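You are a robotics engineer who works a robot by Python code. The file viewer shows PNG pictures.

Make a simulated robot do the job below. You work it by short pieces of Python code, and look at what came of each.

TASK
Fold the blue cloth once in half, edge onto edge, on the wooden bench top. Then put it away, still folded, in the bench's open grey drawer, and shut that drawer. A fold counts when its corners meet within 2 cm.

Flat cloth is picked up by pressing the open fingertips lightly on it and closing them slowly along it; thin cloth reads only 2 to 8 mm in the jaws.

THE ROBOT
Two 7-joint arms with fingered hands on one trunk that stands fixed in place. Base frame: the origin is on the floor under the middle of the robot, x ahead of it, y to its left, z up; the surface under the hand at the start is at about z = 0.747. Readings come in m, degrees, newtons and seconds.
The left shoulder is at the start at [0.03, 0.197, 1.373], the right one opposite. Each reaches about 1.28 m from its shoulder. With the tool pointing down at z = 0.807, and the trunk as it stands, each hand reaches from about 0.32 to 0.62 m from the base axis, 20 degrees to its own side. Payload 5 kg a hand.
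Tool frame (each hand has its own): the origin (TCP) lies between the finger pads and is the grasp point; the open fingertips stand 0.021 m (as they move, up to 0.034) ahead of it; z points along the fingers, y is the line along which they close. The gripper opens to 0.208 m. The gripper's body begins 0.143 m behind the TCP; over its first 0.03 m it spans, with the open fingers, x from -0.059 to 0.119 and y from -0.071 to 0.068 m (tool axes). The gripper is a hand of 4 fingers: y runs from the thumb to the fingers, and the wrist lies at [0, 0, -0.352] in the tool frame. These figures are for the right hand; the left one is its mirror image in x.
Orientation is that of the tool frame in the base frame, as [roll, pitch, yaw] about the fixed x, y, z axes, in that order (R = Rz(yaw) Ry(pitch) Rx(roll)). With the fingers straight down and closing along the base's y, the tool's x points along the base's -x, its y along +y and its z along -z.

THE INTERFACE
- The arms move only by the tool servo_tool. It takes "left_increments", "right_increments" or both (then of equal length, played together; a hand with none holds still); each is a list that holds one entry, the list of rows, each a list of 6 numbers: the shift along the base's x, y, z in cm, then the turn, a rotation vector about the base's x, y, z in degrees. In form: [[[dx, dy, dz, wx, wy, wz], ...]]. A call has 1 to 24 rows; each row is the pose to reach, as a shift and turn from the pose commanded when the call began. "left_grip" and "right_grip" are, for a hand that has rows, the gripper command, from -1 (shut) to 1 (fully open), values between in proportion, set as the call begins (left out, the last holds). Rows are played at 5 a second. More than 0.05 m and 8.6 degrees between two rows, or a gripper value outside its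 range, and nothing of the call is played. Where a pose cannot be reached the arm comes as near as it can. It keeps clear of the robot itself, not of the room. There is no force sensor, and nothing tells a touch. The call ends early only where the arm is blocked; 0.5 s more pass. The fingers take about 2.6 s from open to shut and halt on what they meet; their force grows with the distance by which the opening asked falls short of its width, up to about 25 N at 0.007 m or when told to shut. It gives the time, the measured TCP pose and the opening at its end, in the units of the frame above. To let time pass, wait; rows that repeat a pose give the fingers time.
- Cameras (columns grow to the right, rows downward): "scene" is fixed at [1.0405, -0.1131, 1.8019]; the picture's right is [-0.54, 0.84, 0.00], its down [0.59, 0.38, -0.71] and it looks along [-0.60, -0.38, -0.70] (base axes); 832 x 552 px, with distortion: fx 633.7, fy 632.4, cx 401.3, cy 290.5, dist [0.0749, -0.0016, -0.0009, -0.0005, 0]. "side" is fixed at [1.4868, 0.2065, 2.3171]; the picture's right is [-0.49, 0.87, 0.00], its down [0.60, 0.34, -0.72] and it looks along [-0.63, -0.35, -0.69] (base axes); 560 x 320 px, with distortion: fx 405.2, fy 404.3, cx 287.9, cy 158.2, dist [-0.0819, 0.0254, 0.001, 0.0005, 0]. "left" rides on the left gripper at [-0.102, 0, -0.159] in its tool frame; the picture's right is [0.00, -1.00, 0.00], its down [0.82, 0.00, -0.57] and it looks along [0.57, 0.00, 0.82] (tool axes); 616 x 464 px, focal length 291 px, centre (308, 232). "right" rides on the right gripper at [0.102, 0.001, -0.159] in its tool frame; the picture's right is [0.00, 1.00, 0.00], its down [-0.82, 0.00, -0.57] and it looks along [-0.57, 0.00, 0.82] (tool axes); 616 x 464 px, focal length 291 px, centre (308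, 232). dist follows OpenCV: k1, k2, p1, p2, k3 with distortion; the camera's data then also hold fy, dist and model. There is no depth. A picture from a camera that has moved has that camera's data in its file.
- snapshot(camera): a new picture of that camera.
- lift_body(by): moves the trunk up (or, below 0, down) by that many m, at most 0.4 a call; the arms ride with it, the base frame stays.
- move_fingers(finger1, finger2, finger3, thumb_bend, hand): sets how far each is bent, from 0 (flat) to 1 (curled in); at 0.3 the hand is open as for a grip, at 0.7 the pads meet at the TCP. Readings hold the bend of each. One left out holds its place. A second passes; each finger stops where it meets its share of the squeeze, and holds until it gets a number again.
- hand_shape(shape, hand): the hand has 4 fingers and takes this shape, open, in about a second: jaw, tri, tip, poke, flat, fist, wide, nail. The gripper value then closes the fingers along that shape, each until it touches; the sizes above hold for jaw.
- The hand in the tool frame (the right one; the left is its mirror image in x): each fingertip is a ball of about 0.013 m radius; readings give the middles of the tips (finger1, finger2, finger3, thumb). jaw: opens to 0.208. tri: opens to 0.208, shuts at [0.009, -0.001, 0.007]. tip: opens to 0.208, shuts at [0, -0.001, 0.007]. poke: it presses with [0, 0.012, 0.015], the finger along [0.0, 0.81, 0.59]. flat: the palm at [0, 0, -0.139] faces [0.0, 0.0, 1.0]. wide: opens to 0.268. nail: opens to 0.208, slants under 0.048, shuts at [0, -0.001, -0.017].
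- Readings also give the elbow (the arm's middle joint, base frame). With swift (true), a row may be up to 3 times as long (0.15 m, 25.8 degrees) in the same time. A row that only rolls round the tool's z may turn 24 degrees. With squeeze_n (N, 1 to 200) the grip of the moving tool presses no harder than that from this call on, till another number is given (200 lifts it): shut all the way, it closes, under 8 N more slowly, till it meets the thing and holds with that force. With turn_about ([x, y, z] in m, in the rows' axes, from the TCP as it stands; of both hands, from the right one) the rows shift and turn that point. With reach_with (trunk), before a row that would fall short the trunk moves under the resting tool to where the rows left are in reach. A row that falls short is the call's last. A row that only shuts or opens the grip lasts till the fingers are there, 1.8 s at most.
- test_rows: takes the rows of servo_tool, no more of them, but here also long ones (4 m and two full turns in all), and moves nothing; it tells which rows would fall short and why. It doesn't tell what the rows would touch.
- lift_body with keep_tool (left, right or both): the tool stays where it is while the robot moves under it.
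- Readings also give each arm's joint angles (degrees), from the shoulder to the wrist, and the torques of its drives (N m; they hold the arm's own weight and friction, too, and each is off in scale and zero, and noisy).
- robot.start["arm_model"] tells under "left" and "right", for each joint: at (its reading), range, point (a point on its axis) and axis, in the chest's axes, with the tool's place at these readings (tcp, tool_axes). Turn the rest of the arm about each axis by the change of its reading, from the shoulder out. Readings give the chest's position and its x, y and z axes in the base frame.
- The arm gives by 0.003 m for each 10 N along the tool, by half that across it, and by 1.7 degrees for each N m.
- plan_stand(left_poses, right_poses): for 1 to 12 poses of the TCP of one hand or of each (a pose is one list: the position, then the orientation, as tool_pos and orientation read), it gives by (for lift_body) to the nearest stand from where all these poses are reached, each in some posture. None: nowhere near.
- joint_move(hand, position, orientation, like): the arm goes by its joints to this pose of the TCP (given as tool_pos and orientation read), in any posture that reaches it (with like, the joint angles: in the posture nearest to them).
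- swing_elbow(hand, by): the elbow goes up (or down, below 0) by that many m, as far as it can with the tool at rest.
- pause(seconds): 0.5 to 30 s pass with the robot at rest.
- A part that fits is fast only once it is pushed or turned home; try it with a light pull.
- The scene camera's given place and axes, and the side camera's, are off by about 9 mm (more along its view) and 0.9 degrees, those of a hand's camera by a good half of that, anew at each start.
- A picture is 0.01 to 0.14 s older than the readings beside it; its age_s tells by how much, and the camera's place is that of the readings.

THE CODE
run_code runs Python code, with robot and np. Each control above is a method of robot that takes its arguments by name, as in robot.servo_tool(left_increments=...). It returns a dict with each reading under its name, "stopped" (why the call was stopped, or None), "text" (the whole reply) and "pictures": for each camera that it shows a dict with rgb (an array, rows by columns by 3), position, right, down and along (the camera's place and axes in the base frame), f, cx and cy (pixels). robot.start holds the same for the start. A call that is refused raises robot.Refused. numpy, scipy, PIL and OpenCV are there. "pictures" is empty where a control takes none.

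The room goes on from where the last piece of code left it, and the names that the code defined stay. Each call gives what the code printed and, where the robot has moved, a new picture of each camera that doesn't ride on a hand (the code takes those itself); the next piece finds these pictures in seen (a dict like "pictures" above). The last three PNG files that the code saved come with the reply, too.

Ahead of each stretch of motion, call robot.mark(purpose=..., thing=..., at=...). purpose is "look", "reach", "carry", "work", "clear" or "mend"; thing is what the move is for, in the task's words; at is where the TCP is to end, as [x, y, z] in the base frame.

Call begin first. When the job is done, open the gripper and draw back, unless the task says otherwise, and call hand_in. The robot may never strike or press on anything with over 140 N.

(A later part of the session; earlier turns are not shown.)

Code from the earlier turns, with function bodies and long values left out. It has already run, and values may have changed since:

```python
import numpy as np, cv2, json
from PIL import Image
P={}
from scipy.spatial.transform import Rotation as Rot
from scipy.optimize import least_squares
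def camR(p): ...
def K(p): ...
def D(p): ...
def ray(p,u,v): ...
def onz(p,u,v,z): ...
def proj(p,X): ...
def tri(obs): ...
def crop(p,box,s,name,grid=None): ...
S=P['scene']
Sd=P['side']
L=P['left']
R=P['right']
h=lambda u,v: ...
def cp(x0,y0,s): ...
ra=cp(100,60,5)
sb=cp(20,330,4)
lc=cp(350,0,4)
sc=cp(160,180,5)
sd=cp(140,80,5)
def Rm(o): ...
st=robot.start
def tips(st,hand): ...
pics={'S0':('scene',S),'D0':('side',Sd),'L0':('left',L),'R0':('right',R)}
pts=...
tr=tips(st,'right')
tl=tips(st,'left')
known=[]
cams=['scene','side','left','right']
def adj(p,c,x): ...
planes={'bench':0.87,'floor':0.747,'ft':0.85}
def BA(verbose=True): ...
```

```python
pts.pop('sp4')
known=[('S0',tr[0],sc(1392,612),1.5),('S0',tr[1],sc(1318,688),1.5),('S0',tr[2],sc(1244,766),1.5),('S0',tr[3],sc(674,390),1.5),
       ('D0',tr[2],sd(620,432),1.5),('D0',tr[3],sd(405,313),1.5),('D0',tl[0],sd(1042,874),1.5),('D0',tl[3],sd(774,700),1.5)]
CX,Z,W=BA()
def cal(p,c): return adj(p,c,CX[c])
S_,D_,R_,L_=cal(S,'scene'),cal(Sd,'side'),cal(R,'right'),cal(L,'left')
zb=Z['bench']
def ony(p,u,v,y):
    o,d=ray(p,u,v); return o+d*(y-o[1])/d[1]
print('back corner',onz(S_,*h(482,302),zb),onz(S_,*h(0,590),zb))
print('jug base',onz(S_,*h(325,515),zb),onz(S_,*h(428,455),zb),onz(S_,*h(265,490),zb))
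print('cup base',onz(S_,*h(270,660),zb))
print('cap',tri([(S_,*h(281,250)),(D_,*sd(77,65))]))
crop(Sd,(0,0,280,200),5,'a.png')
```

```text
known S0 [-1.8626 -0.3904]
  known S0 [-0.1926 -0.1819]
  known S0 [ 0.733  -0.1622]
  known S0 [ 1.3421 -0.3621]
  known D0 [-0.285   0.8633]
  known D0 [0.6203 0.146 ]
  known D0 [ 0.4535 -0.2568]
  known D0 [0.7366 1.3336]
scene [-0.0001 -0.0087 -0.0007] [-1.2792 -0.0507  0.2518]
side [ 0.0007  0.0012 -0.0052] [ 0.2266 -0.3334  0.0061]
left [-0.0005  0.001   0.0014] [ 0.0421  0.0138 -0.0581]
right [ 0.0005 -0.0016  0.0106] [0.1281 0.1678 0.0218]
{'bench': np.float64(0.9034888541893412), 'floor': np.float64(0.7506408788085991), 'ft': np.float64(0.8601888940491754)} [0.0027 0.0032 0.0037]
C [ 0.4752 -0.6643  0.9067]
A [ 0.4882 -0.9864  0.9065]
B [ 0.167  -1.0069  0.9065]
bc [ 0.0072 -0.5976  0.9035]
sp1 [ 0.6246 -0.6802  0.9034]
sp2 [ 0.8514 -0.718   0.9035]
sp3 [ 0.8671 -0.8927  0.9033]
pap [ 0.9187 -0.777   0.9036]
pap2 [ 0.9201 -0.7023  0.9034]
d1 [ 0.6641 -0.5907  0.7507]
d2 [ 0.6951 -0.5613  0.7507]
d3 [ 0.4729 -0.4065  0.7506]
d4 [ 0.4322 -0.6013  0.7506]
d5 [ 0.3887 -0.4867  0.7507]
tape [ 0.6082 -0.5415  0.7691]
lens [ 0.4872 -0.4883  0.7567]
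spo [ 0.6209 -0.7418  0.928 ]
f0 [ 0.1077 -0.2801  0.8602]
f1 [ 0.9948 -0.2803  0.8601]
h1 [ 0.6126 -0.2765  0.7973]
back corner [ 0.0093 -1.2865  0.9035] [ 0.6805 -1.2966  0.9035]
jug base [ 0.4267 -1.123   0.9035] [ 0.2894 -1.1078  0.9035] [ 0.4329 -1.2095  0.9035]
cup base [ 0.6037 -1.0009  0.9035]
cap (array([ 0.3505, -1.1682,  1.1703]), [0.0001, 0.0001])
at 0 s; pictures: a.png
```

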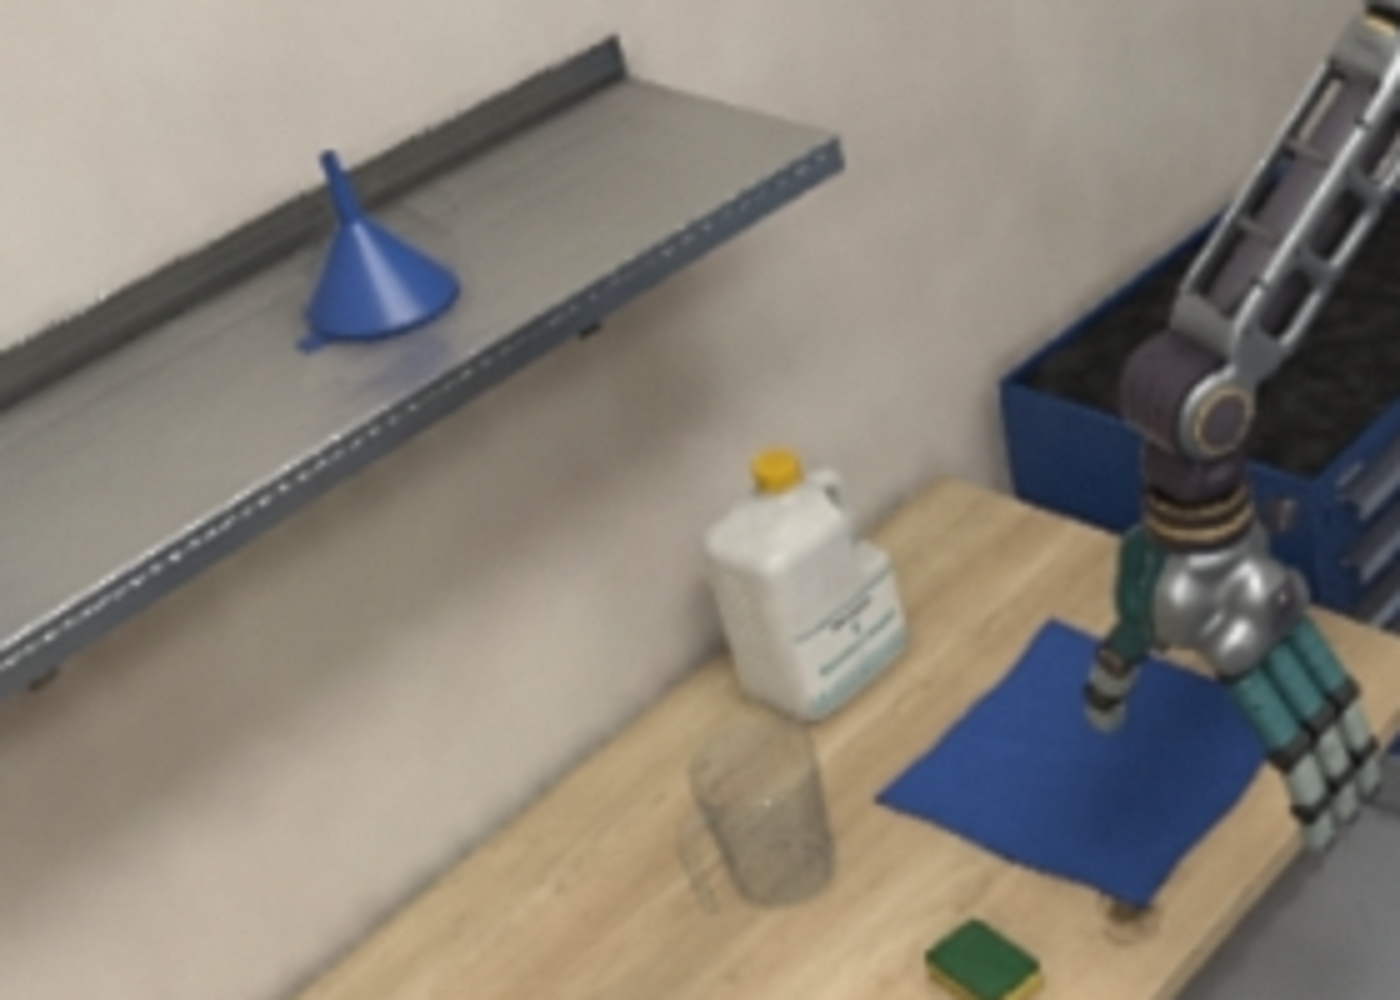

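```python
sa=cp(0,0,5)
p=ony(D_,*sa(628,78),-1.31); print('shelf back',p,'front',onz(D_,*sa(838,138),p[2]))
print('cabinet', [ony(S_,*h(537,218),y) for y in(-1.25,-1.3)])
def ori(zdir,ydir):
    z=np.array(zdir,float);z/=np.linalg.norm(z);y=np.array(ydir,float);y-=z*(y@z);y/=np.linalg.norm(y)
    return np.array([np.cross(y,z),y,z]).T
def eul(M): return list(np.round(Rot.from_matrix(M).as_euler('xyz',degrees=True),2))
def rowto(hand,st,pos,M):
    return list((np.array(pos)-st[hand+'_tool_pos'])*100)+list(Rot.from_matrix(M@Rm(st[hand+'_orientation']).T).as_rotvec(degrees=True))
for tilt in (0,20,35,50):
  for ys in (1,-1):
    t=np.radians(tilt); M=ori([0,-np.sin(t),-np.cos(t)],[ys,0,0])
    out=[]
    for pos in ([0.44,-0.69,0.925],[0.19,-0.71,0.925]):
        r=robot.plan_stand(left_poses=[pos+eul(M)]); out.append(r['text'][:120])
    print(tilt,ys,out)
for yd in ([0,1,0],[0,-1,0],[1,0,0],[-1,0,0]):
    M=ori([0,0,-1],yd)
    print(yd,[robot.plan_stand(right_poses=[pos+eul(M)])['text'][:100] for pos in ([0.33,-0.96,0.925],[0.45,-0.96,0.925],[0.2,-0.98,0.925])])
```

```text
shelf back [ 0.2903 -1.31    1.5226] front [ 0.2949 -1.048   1.5226]
cabinet [array([-0.0791, -1.25  ,  0.9968]), array([-0.1283, -1.3   ,  0.961 ])]
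0 1 ['by: None', 'by: None']
0 -1 ['by: None', 'by: None']
20 1 ['by: None', 'by: -0.1']
20 -1 ['by: None', 'by: -0.1']
35 1 ['by: 0.2', 'by: 0.0']
35 -1 ['by: 0.2', 'by: 0.0']
50 1 ['by: 0.1', 'by: 0.0']
50 -1 ['by: 0.1', 'by: 0.0']
[0, 1, 0] ['by: 0.0', 'by: 0.0', 'by: 0.0']
[0, -1, 0] ['by: 0.0', 'by: 0.0', 'by: 0.0']
[1, 0, 0] ['by: 0.0', 'by: 0.0', 'by: 0.0']
[-1, 0, 0] ['by: 0.0', 'by: 0.0', 'by: 0.0']
at 0 s; pictures: scene, side
```

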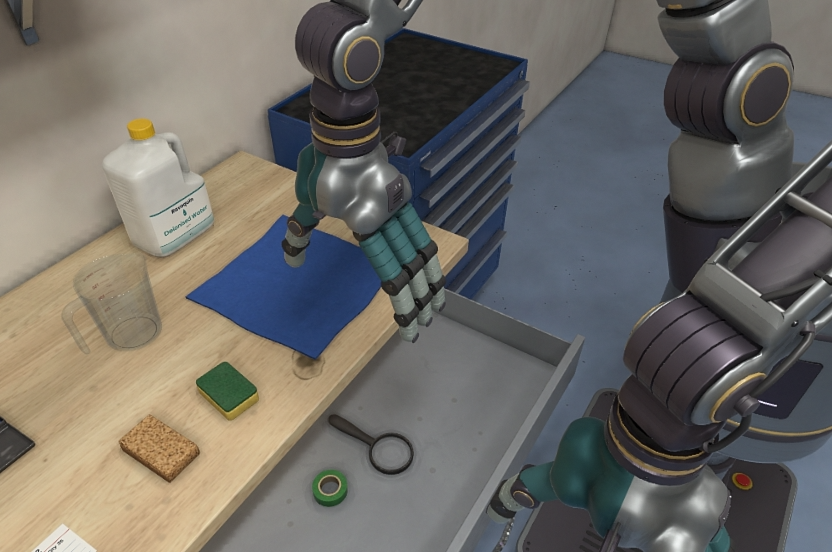

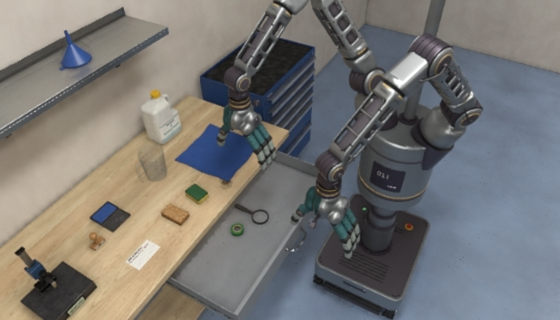

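```python
def top(p,z,xr=(0.05,0.7),yr=(-1.15,-0.55),res=0.0005,name=None,grid=0.05,marks=()):
    xs=np.arange(xr[0],xr[1],res); ys=np.arange(yr[1],yr[0],-res)
    X,Y=np.meshgrid(xs,ys); Pw=np.c_[X.ravel(),Y.ravel(),np.full(X.size,z)]
    Xc=(Pw-p['position'])@camR(p).T; xn=Xc[:,0]/Xc[:,2]; yn=Xc[:,1]/Xc[:,2]; d=D(p); r2=xn*xn+yn*yn
    k=1+d[0]*r2+d[1]*r2*r2
    u=(xn*k+2*d[2]*xn*yn+d[3]*(r2+2*xn*xn))*p['f']+p['cx']; v=(yn*k+d[2]*(r2+2*yn*yn)+2*d[3]*xn*yn)*p.get('fy',p['f'])+p['cy']
    u[Xc[:,2]<0.01]=-10
    im=cv2.remap(p['rgb'],u.reshape(X.shape).astype('f4'),v.reshape(X.shape).astype('f4'),cv2.INTER_CUBIC)
    raw=im.copy()
    if grid:
        ov=im.copy()
        for gx in np.arange(np.ceil(xr[0]/grid-1e-6)*grid,xr[1],grid):
            c=int(round((gx-xr[0])/res)); cv2.line(ov,(c,0),(c,im.shape[0]),(255,255,255),1); cv2.putText(im,'%.2f'%gx,(c+2,14),0,0.5,(255,0,0),1);cv2.putText(ov,'%.2f'%gx,(c+2,14),0,0.5,(255,0,0),1)
        for gy in np.arange(np.ceil(yr[0]/grid-1e-6)*grid,yr[1],grid):
            c=int(round((yr[1]-gy)/res)); cv2.line(ov,(0,c),(im.shape[1],c),(255,255,255),1); cv2.putText(im,'%.2f'%gy,(2,c-3),0,0.5,(255,0,0),1);cv2.putText(ov,'%.2f'%gy,(2,c-3),0,0.5,(255,0,0),1)
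        im=cv2.addWeighted(im,.7,ov,.3,0)
    for m in marks: cv2.circle(im,(int(round((m[0]-xr[0])/res)),int(round((yr[1]-m[1])/res))),5,(255,255,0),1)
    if name: Image.fromarray(im).save(name)
    return raw
top(S_,0.906,name='a.png');top(R_,0.906,name='b.png');
```

```text
at 0 s; pictures: a.png, b.png
```

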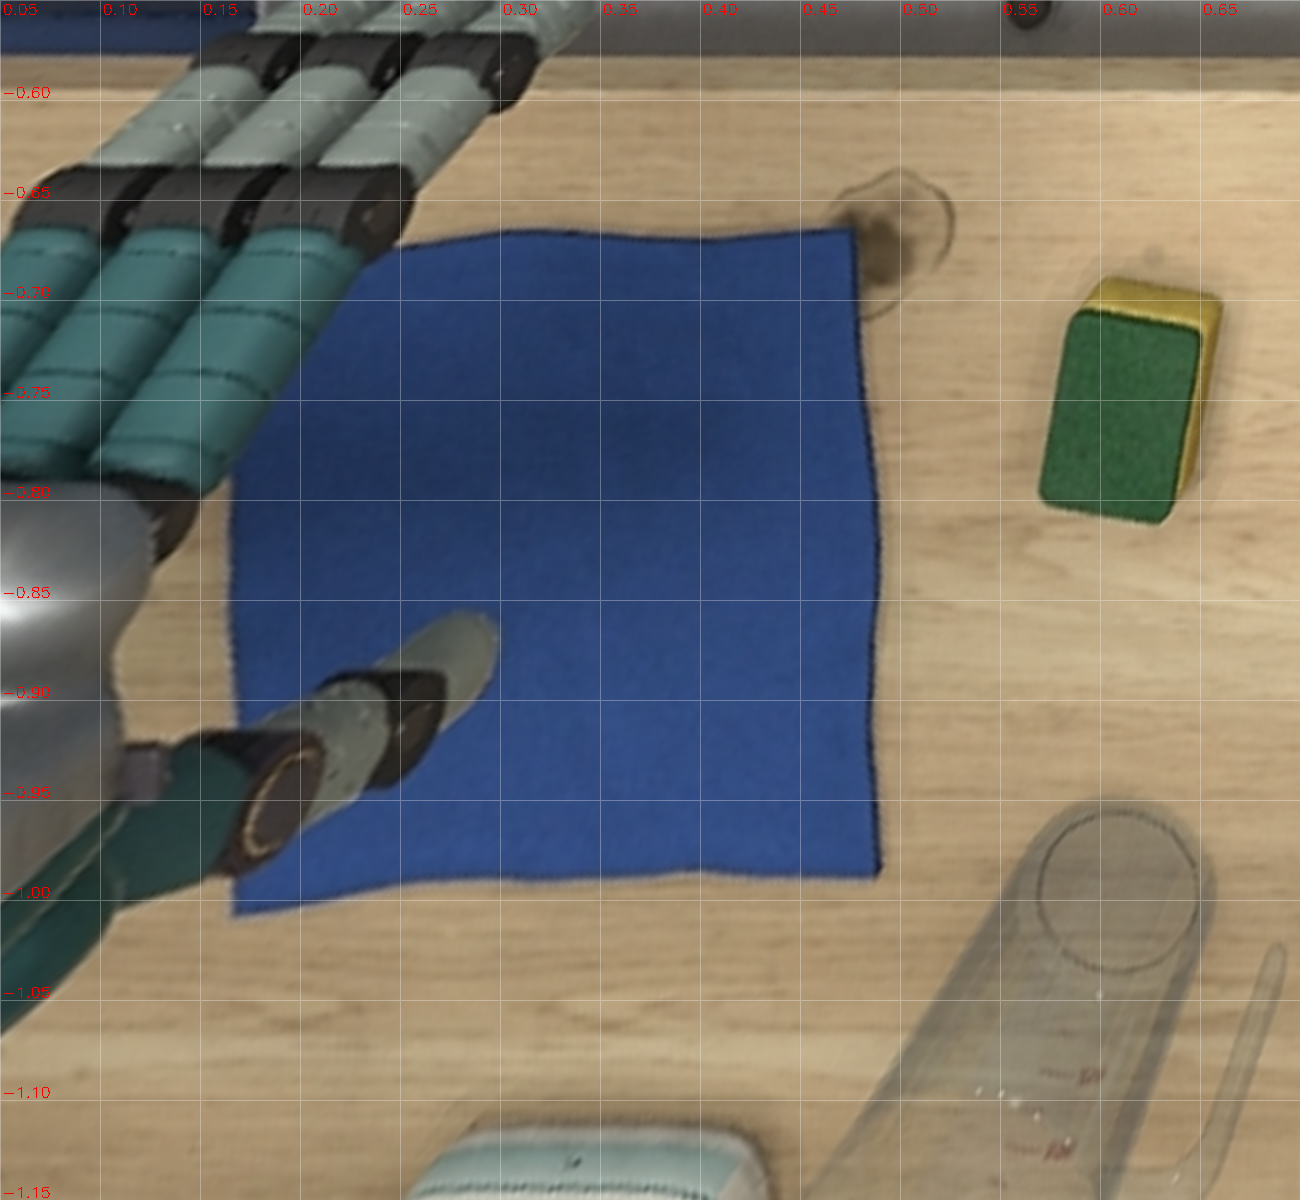

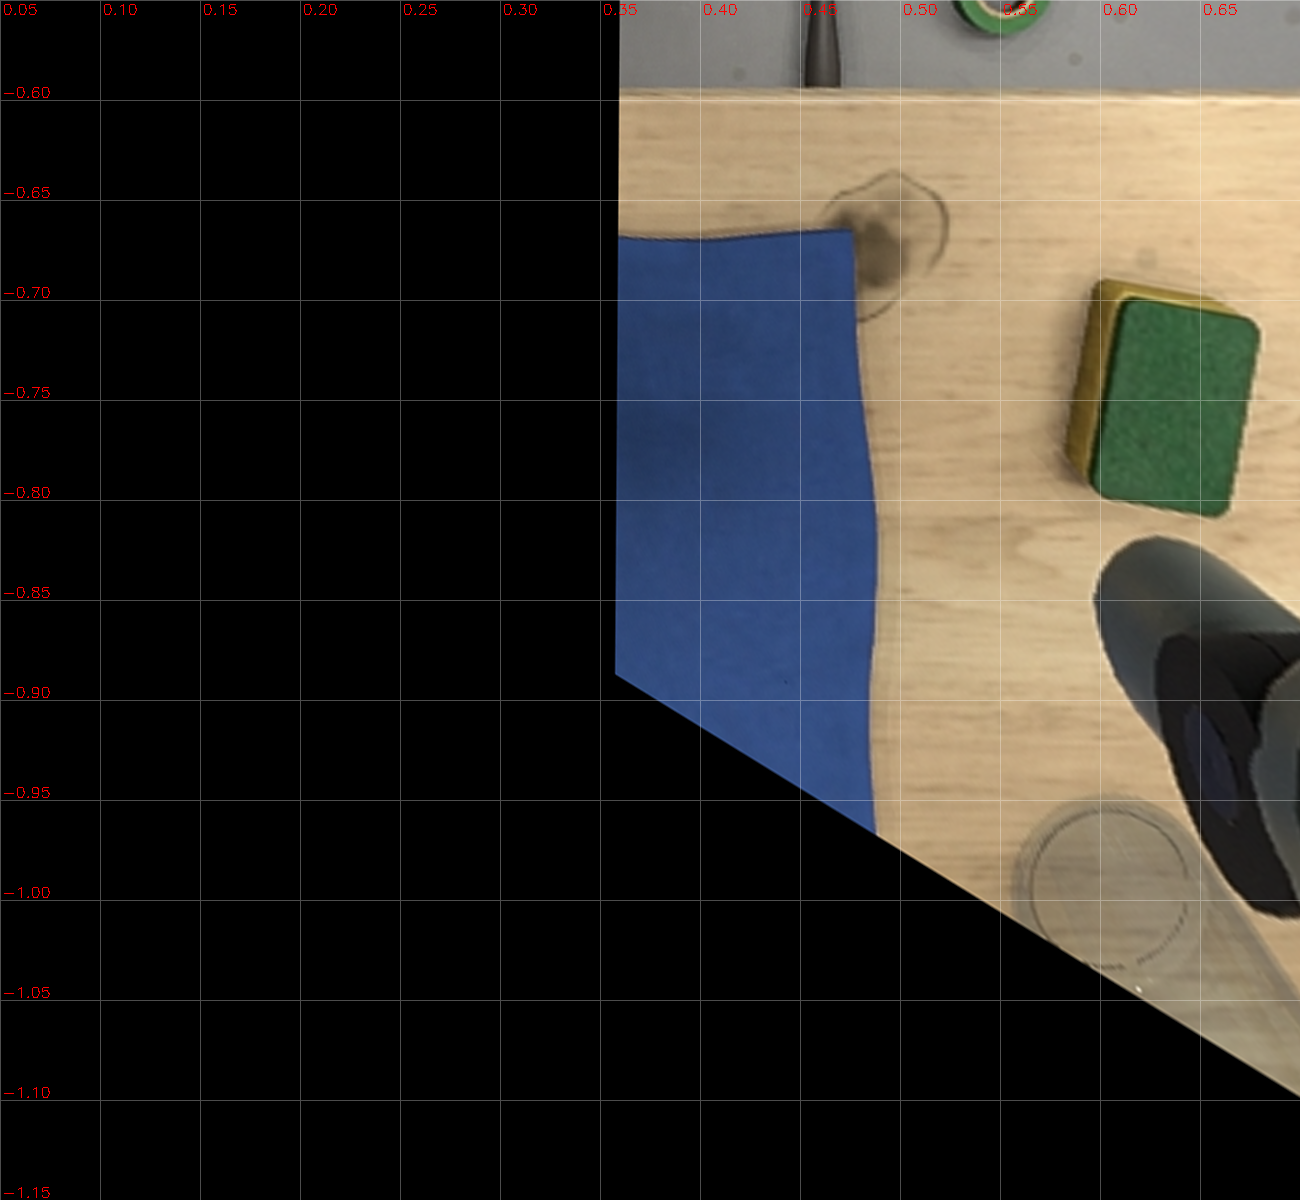

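```python
from scipy.interpolate import CubicSpline, PchipInterpolator
CMD={'right':[np.array(st['right_tool_pos']),ori([0,0,-1],[0,1,0])],'left':[np.array(st['left_tool_pos']),ori([0,0,-1],[0,1,0])]}
def G(w): return float(np.clip(-1+2*w/0.208,-1,1))
def mkrows(hand,poses):
    p0,M0=CMD[hand]
    return [[float(v) for v in list((np.array(p)-p0)*100)+list(Rot.from_matrix(M@M0.T).as_rotvec(degrees=True))] for p,M in poses]
def path(hand,wps,n,ease=True):
    p0,M0=CMD[hand]
    V=np.array([np.r_[p0,0,0,0]]+[np.r_[p,Rot.from_matrix(M@M0.T).as_rotvec()] for p,M in wps])
    d=np.maximum(np.linalg.norm(np.diff(V[:,:3],axis=0),axis=1),np.linalg.norm(np.diff(V[:,3:],axis=0),axis=1)*0.3)+1e-6
    s=np.r_[0,np.cumsum(d)];s/=s[-1]
    f=PchipInterpolator(s,V) if len(V)>2 else (lambda t:V[0]+np.outer(t,V[1]-V[0]))
    t=np.arange(1,n+1)/n
    if ease: t=0.5*t+0.5*(3*t*t-2*t**3)
    return [(v[:3],Rot.from_rotvec(v[3:]).as_matrix()@M0) for v in f(t)]
LOG=[]
def show(r,hand='right'):
    print('t',r['t'],'stopped',r['stopped'],'pos',r[hand+'_tool_pos'],'cmd',CMD[hand][0],'ori',r[hand+'_orientation'],'w',r[hand+'_width'])
    print('  tips',r[hand+'_fingertips'],'bend',r[hand+'_bend'],'tipz',tips(r,hand)[:,2])
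    print('  q',r[hand+'_joint angles'],'tau',r[hand+'_joint torques'],'elbow',r[hand+'_elbow'],'chest',r['chest position'])
def play(hand,poses,w=None,quiet=False,**kw):
    global last
    a={hand+'_increments':[mkrows(hand,poses)]}
    if w is not None: a[hand+'_grip']=G(w)
    r=robot.servo_tool(**a,**kw); CMD[hand]=[np.array(poses[-1][0],float),poses[-1][1]]; last=r; LOG.append(r)
    if not quiet: show(r,hand)
    if r['stopped']: print(r['text'])
    return r
def test(hand,poses): print(robot.test_rows(**{hand+'_increments':[mkrows(hand,poses)]})['text'])
def snap(c): return robot.snapshot(camera=c)['pictures'][c]
def save(p,name,s=2): Image.fromarray(p['rgb']).resize((p['rgb'].shape[1]*s,p['rgb'].shape[0]*s),Image.BICUBIC).save(name)
a=np.radians(3); ey=np.array([-np.sin(a),np.cos(a),0]); ex=np.array([np.cos(a),np.sin(a),0])
Mg=ori([0,0,-1],ey)
pre=np.array([0.326,-0.955,0.985])
ps=path('right',[([0.36,-0.87,1.06],Mg),(pre,Mg)],14)
test('right',ps+[(pre-[0,0,0.05],Mg)])
```

```text
every row is in reach
right fingertips at the last pose, as now bent (base frame): [[0.283, -0.839, 0.928], [0.32, -0.837, 0.928], [0.357, -0.835, 0.928], [0.332, -1.072, 0.931]]
at 0 s; pictures: scene, side
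```

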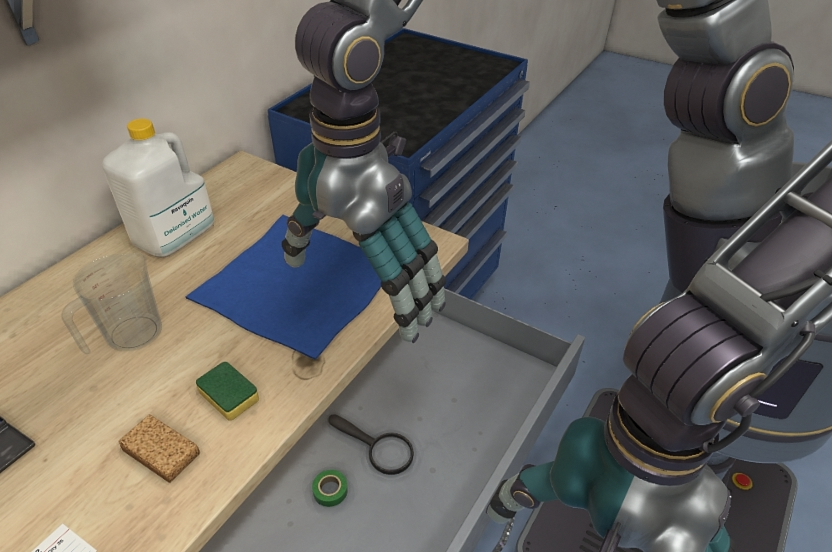

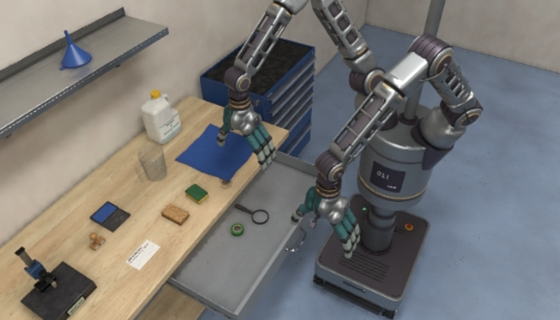

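```python
robot.mark(purpose='reach',thing='blue cloth',at=[0.326,-0.955,0.935])
r=play('right',ps,w=0.048)
R1=snap('right');S1=snap('scene');D1=snap('side'); r1=r
save(R1,'a.png'); top(cal(R1,'right'),0.906,name='b.png'); top(cal(S1,'scene'),0.906,name='c.png');
```

```text
t 4.0 stopped None pos [0.3254, -0.9525, 0.9874] cmd [ 0.326 -0.955  0.985] ori [-179.9, 0.0, -177.1] w 0.0473
  tips [[0.0373, 0.036, 0.0084], [-0.0005, 0.0365, 0.0078], [-0.0368, 0.0355, 0.0083], [0.0002, -0.0393, 0.0065]] bend [0.61, 0.61, 0.61, 0.61] tipz [0.9789 0.9795 0.979  0.981 ]
  q [67.1, 40.0, -1.2, 69.6, -8.5, 51.7, -156.6] tau [-6.35, -57.61, 3.2, -16.81, 0.18, 0.39, 0.01] elbow [0.1625, -0.6109, 1.5833] chest [0.0041, -0.0046, 1.3723]
at 4 s; pictures: scene, side, a.png, b.png, c.png
```

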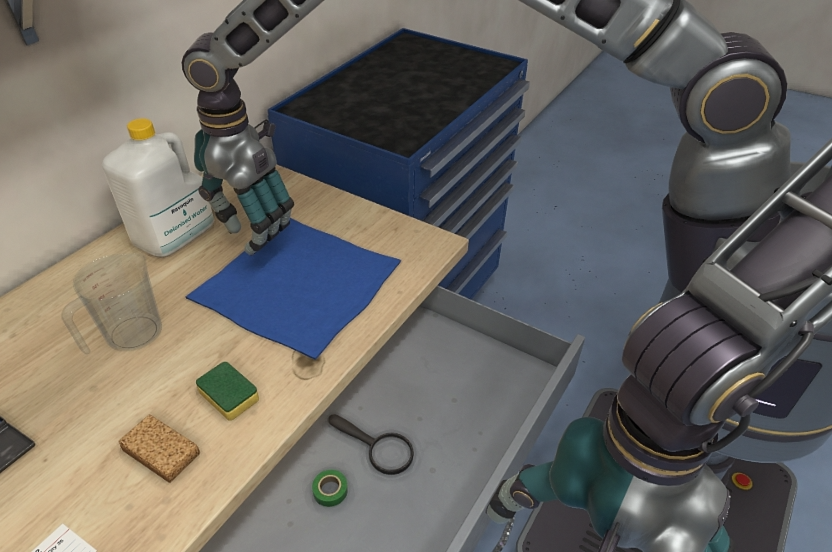

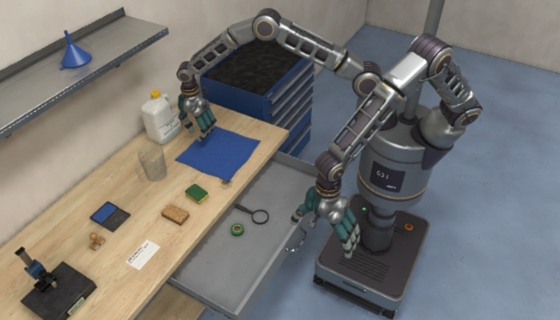

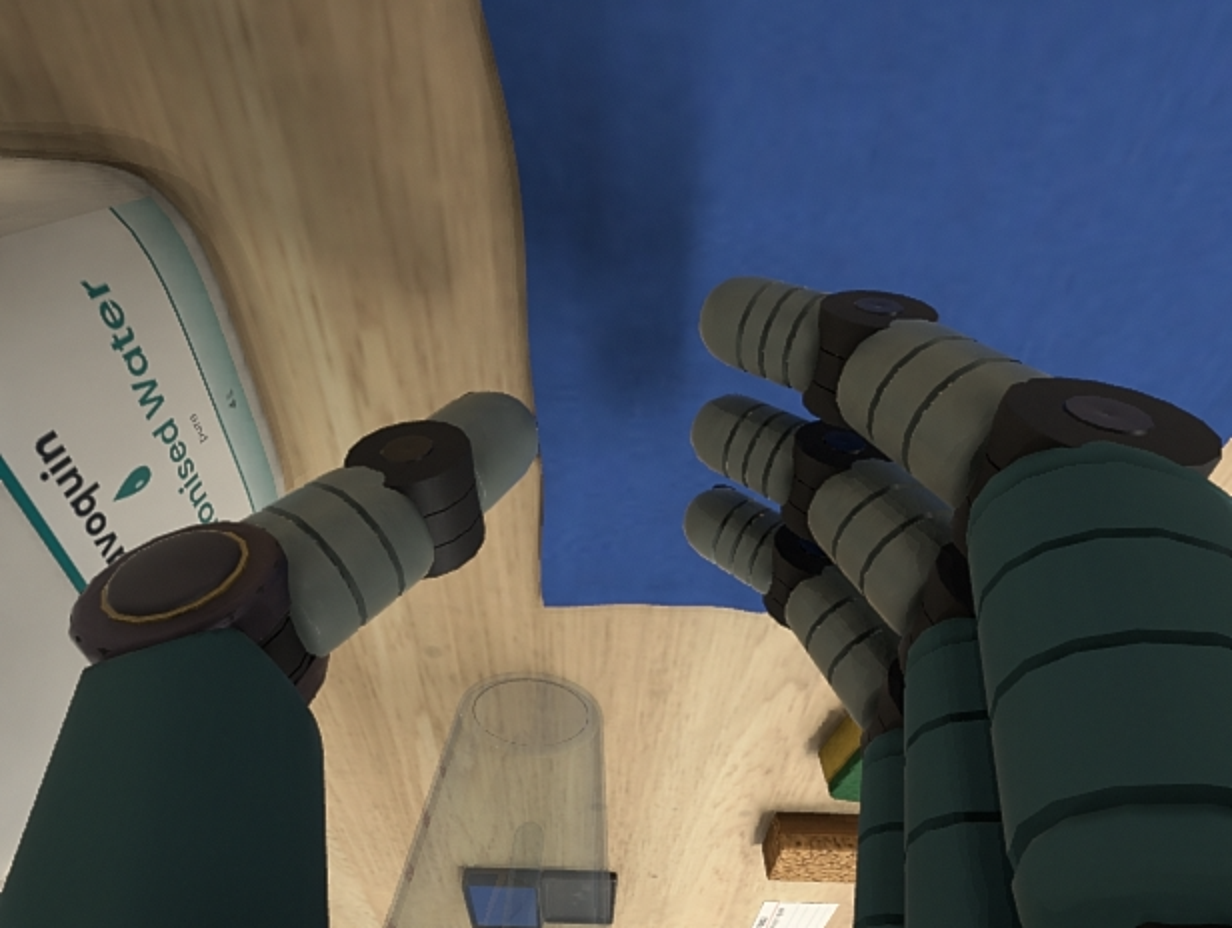

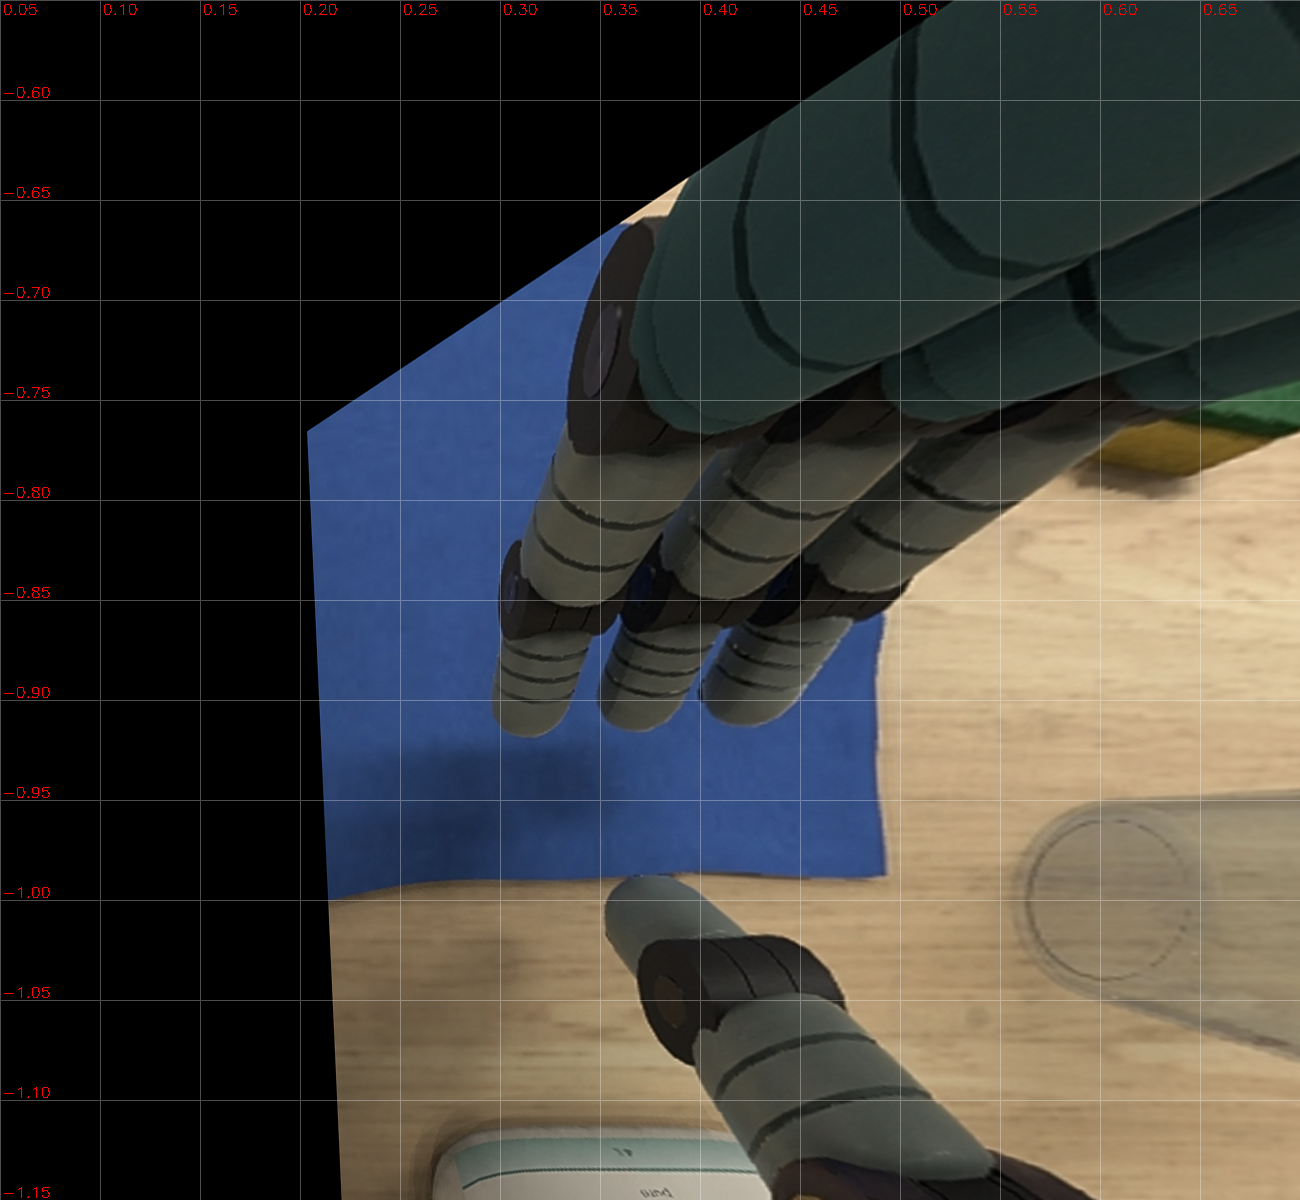

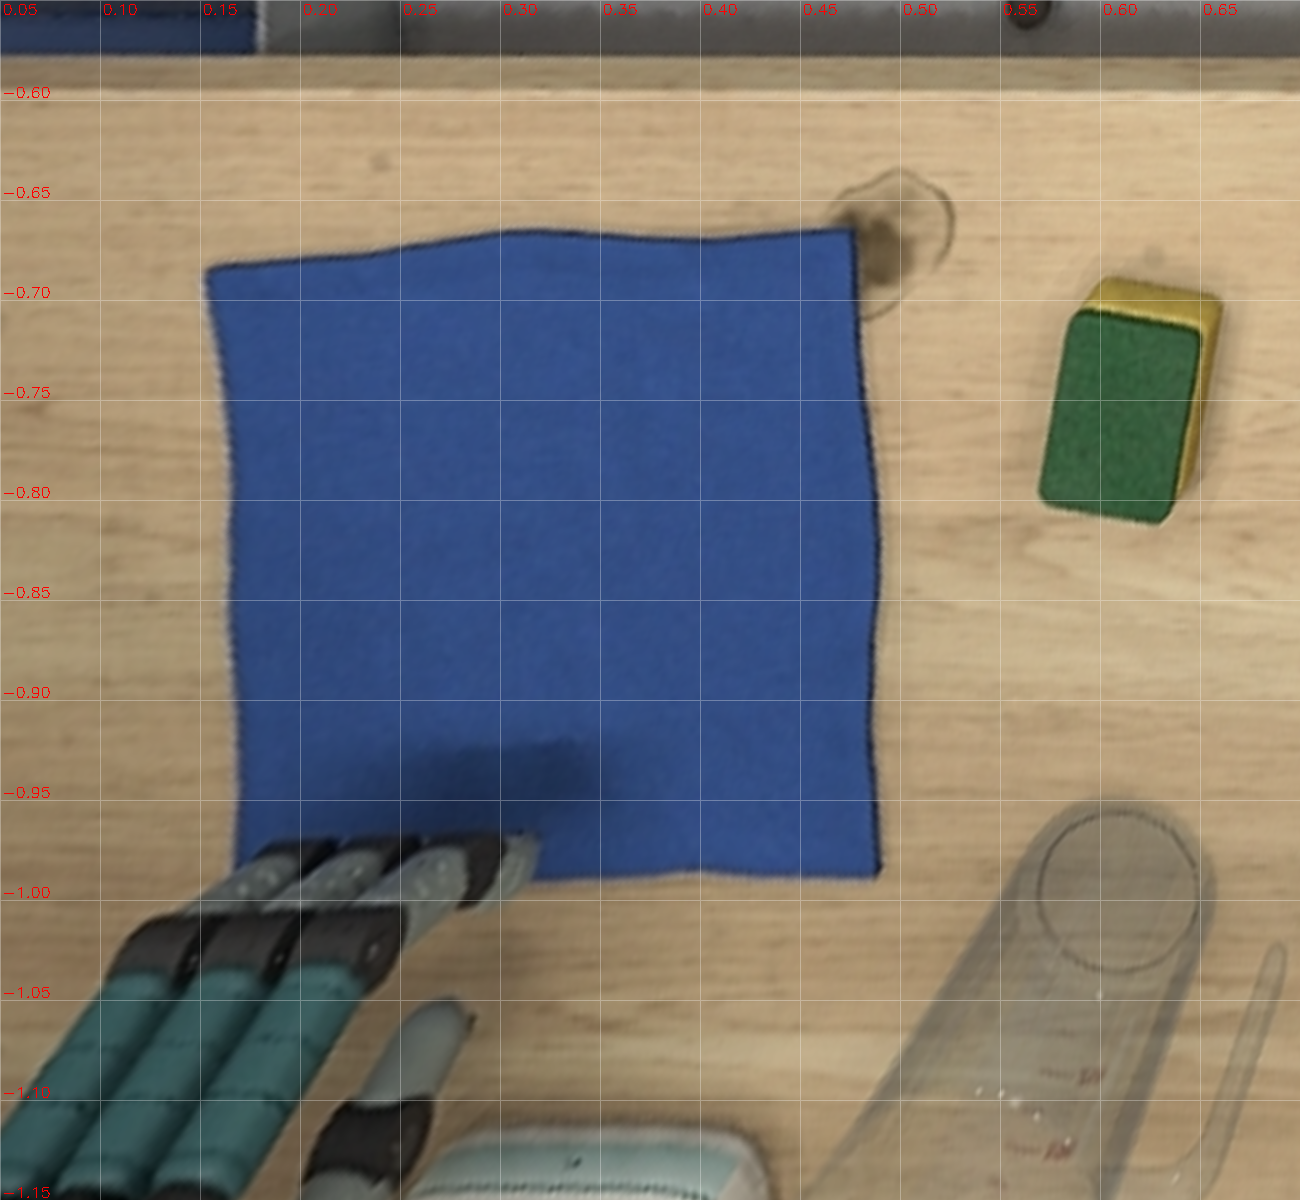

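```python
pics['R1']=('right',R1); pics['S1']=('scene',S1)
crop(R1,(200,120,460,464),4,'a.png'); crop(S1,(170,170,420,380),6,'b.png')
t1=tips(r1,'right')
ra1=lambda X:(proj(cal(R1,'right'),X)+.5-np.array([200,120]))*4
print(ra1(t1), ra1(W['A']), (proj(cal(S1,'scene'),t1)+.5-[170,170])*6)
```

```text
[[681.2202 159.1468]
 [657.6818 387.0387]
 [630.4584 558.2455]
 [184.622  389.3251]] [[291.7695 723.7921]] [[622.9218 354.5601]
 [554.9897 411.7304]
 [484.2913 469.7046]
 [384.256  338.7329]]
at 4 s; pictures: a.png, b.png
```

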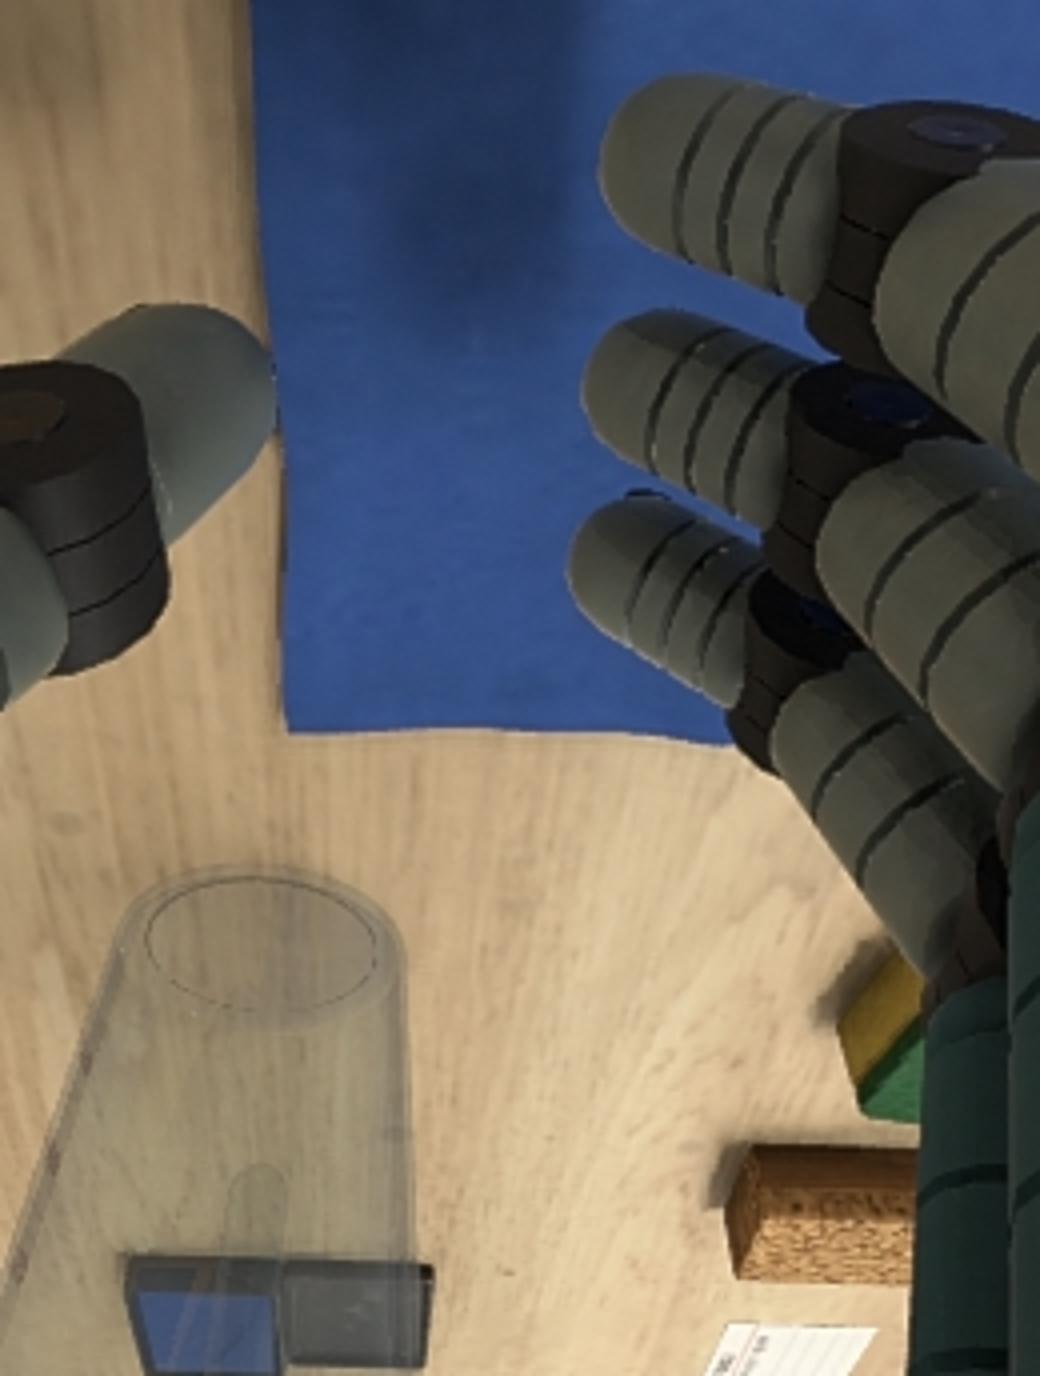

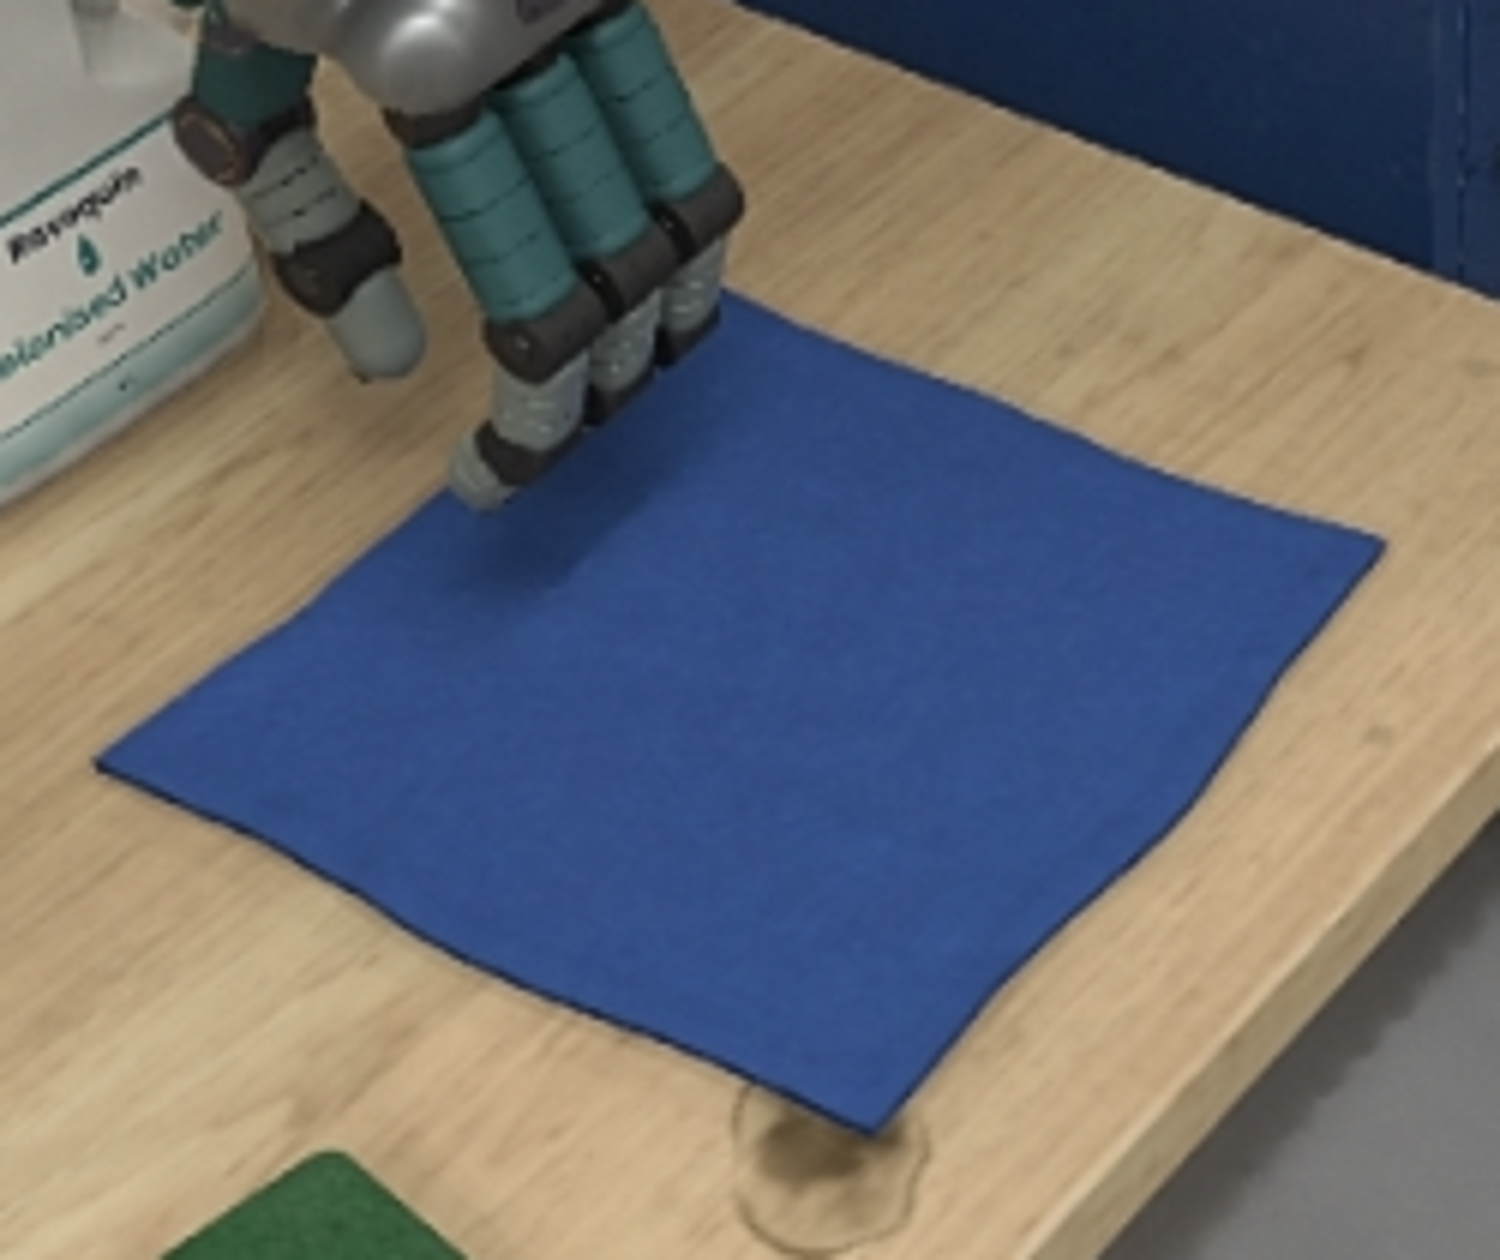

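```python
rb=cp(200,120,4); s6=cp(170,170,6)
pts['A'][1].append(('R1',rb(288,732))); pts['pap'][1].append(('R1',rb(728,1324))); pts['pap2'][1].append(('R1',rb(879,1329)))
known+=[('R1',t1[0],rb(684,166),1.),('R1',t1[1],rb(659,388),1.),('R1',t1[2],rb(634,563),1.),('R1',t1[3],rb(184,389),1.),('S1',t1[3],s6(386,340),1.),('S1',t1[2],s6(482,474),1.)]
CX,Z,W=BA()
zb=Z['bench']
```

```text
known S0 [-1.4294 -0.1967]
  known S0 [0.1572 0.076 ]
  known S0 [0.9888 0.1635]
  known S0 [ 1.1544 -0.113 ]
  known D0 [-0.2092  1.2069]
  known D0 [0.6012 0.4212]
  known D0 [0.8125 0.4332]
  known D0 [0.8983 1.8701]
  known R1 [ 0.0428 -1.2824]
  known R1 [0.1985 0.6531]
  known R1 [-0.5274  0.0047]
  known R1 [-0.182   0.4569]
  known S1 [-0.288   0.3732]
  known S1 [ 0.3743 -0.1456]
scene [ 0.0018 -0.0065  0.0043] [-1.4388  0.0861  0.1903]
side [0.0019 0.0017 0.0001] [ 0.1644 -0.2734  0.0083]
left [0.0011 0.0017 0.004 ] [ 0.0354 -0.1369 -0.1375]
right [ 0.0011 -0.0016  0.012 ] [-0.0407  0.3925  0.2837]
{'bench': np.float64(0.905121576479731), 'floor': np.float64(0.7509937876547553), 'ft': np.float64(0.8580944427579164)} [0.0014 0.002  0.0026]
C [ 0.4745 -0.6651  0.9083]
A [ 0.4878 -0.9871  0.9083]
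B [ 0.1668 -1.0077  0.9081]
bc [ 0.0084 -0.5991  0.9051]
sp1 [ 0.6232 -0.6808  0.9049]
sp2 [ 0.849  -0.718   0.9049]
sp3 [ 0.8649 -0.8922  0.9049]
pap [ 0.9162 -0.7766  0.9052]
pap2 [ 0.9161 -0.701   0.9053]
d1 [ 0.6621 -0.5927  0.7511]
d2 [ 0.6929 -0.5634  0.7511]
d3 [ 0.4715 -0.4093  0.7508]
d4 [ 0.4311 -0.6037  0.751 ]
d5 [ 0.3876 -0.4895  0.751 ]
tape [ 0.6065 -0.5437  0.7696]
lens [ 0.4857 -0.4908  0.7571]
spo [ 0.6197 -0.7421  0.9292]
f0 [ 0.1053 -0.2835  0.8582]
f1 [ 0.9909 -0.2828  0.858 ]
h1 [ 0.612  -0.2776  0.8006]
at 4 s; pictures: none, as the robot has not moved
```

```python
g=np.array([0.326,-0.9495,0.9245])
r=play('right',[(np.array([0.326,-0.952,0.968]),Mg),(np.array([0.326,-0.950,0.950]),Mg),(np.array([0.326,-0.9495,0.937]),Mg),(g+[0,0,0.005],Mg),(g,Mg)])
R2=snap('right'); save(R2,'a.png'); crop(snap('scene'),(170,170,420,380),6,'b.png')
```

```text
t 5.5 stopped None pos [0.3256, -0.9475, 0.9268] cmd [ 0.326  -0.9495  0.9245] ori [-180.0, 0.0, -177.1] w 0.0472
  tips [[0.0371, 0.0374, 0.0081], [-0.0002, 0.0371, 0.0073], [-0.0368, 0.0355, 0.0083], [0.0002, -0.0393, 0.0065]] bend [0.61, 0.61, 0.61, 0.61] tipz [0.9187 0.9195 0.9185 0.9203]
  q [67.6, 44.5, -1.1, 69.2, -8.9, 47.8, -156.3] tau [-6.65, -57.95, 3.7, -15.87, 0.25, 0.07, 0.03] elbow [0.1719, -0.624, 1.5479] chest [0.004, -0.0044, 1.3723]
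at 5 s; pictures: scene, side, a.png, b.png
```

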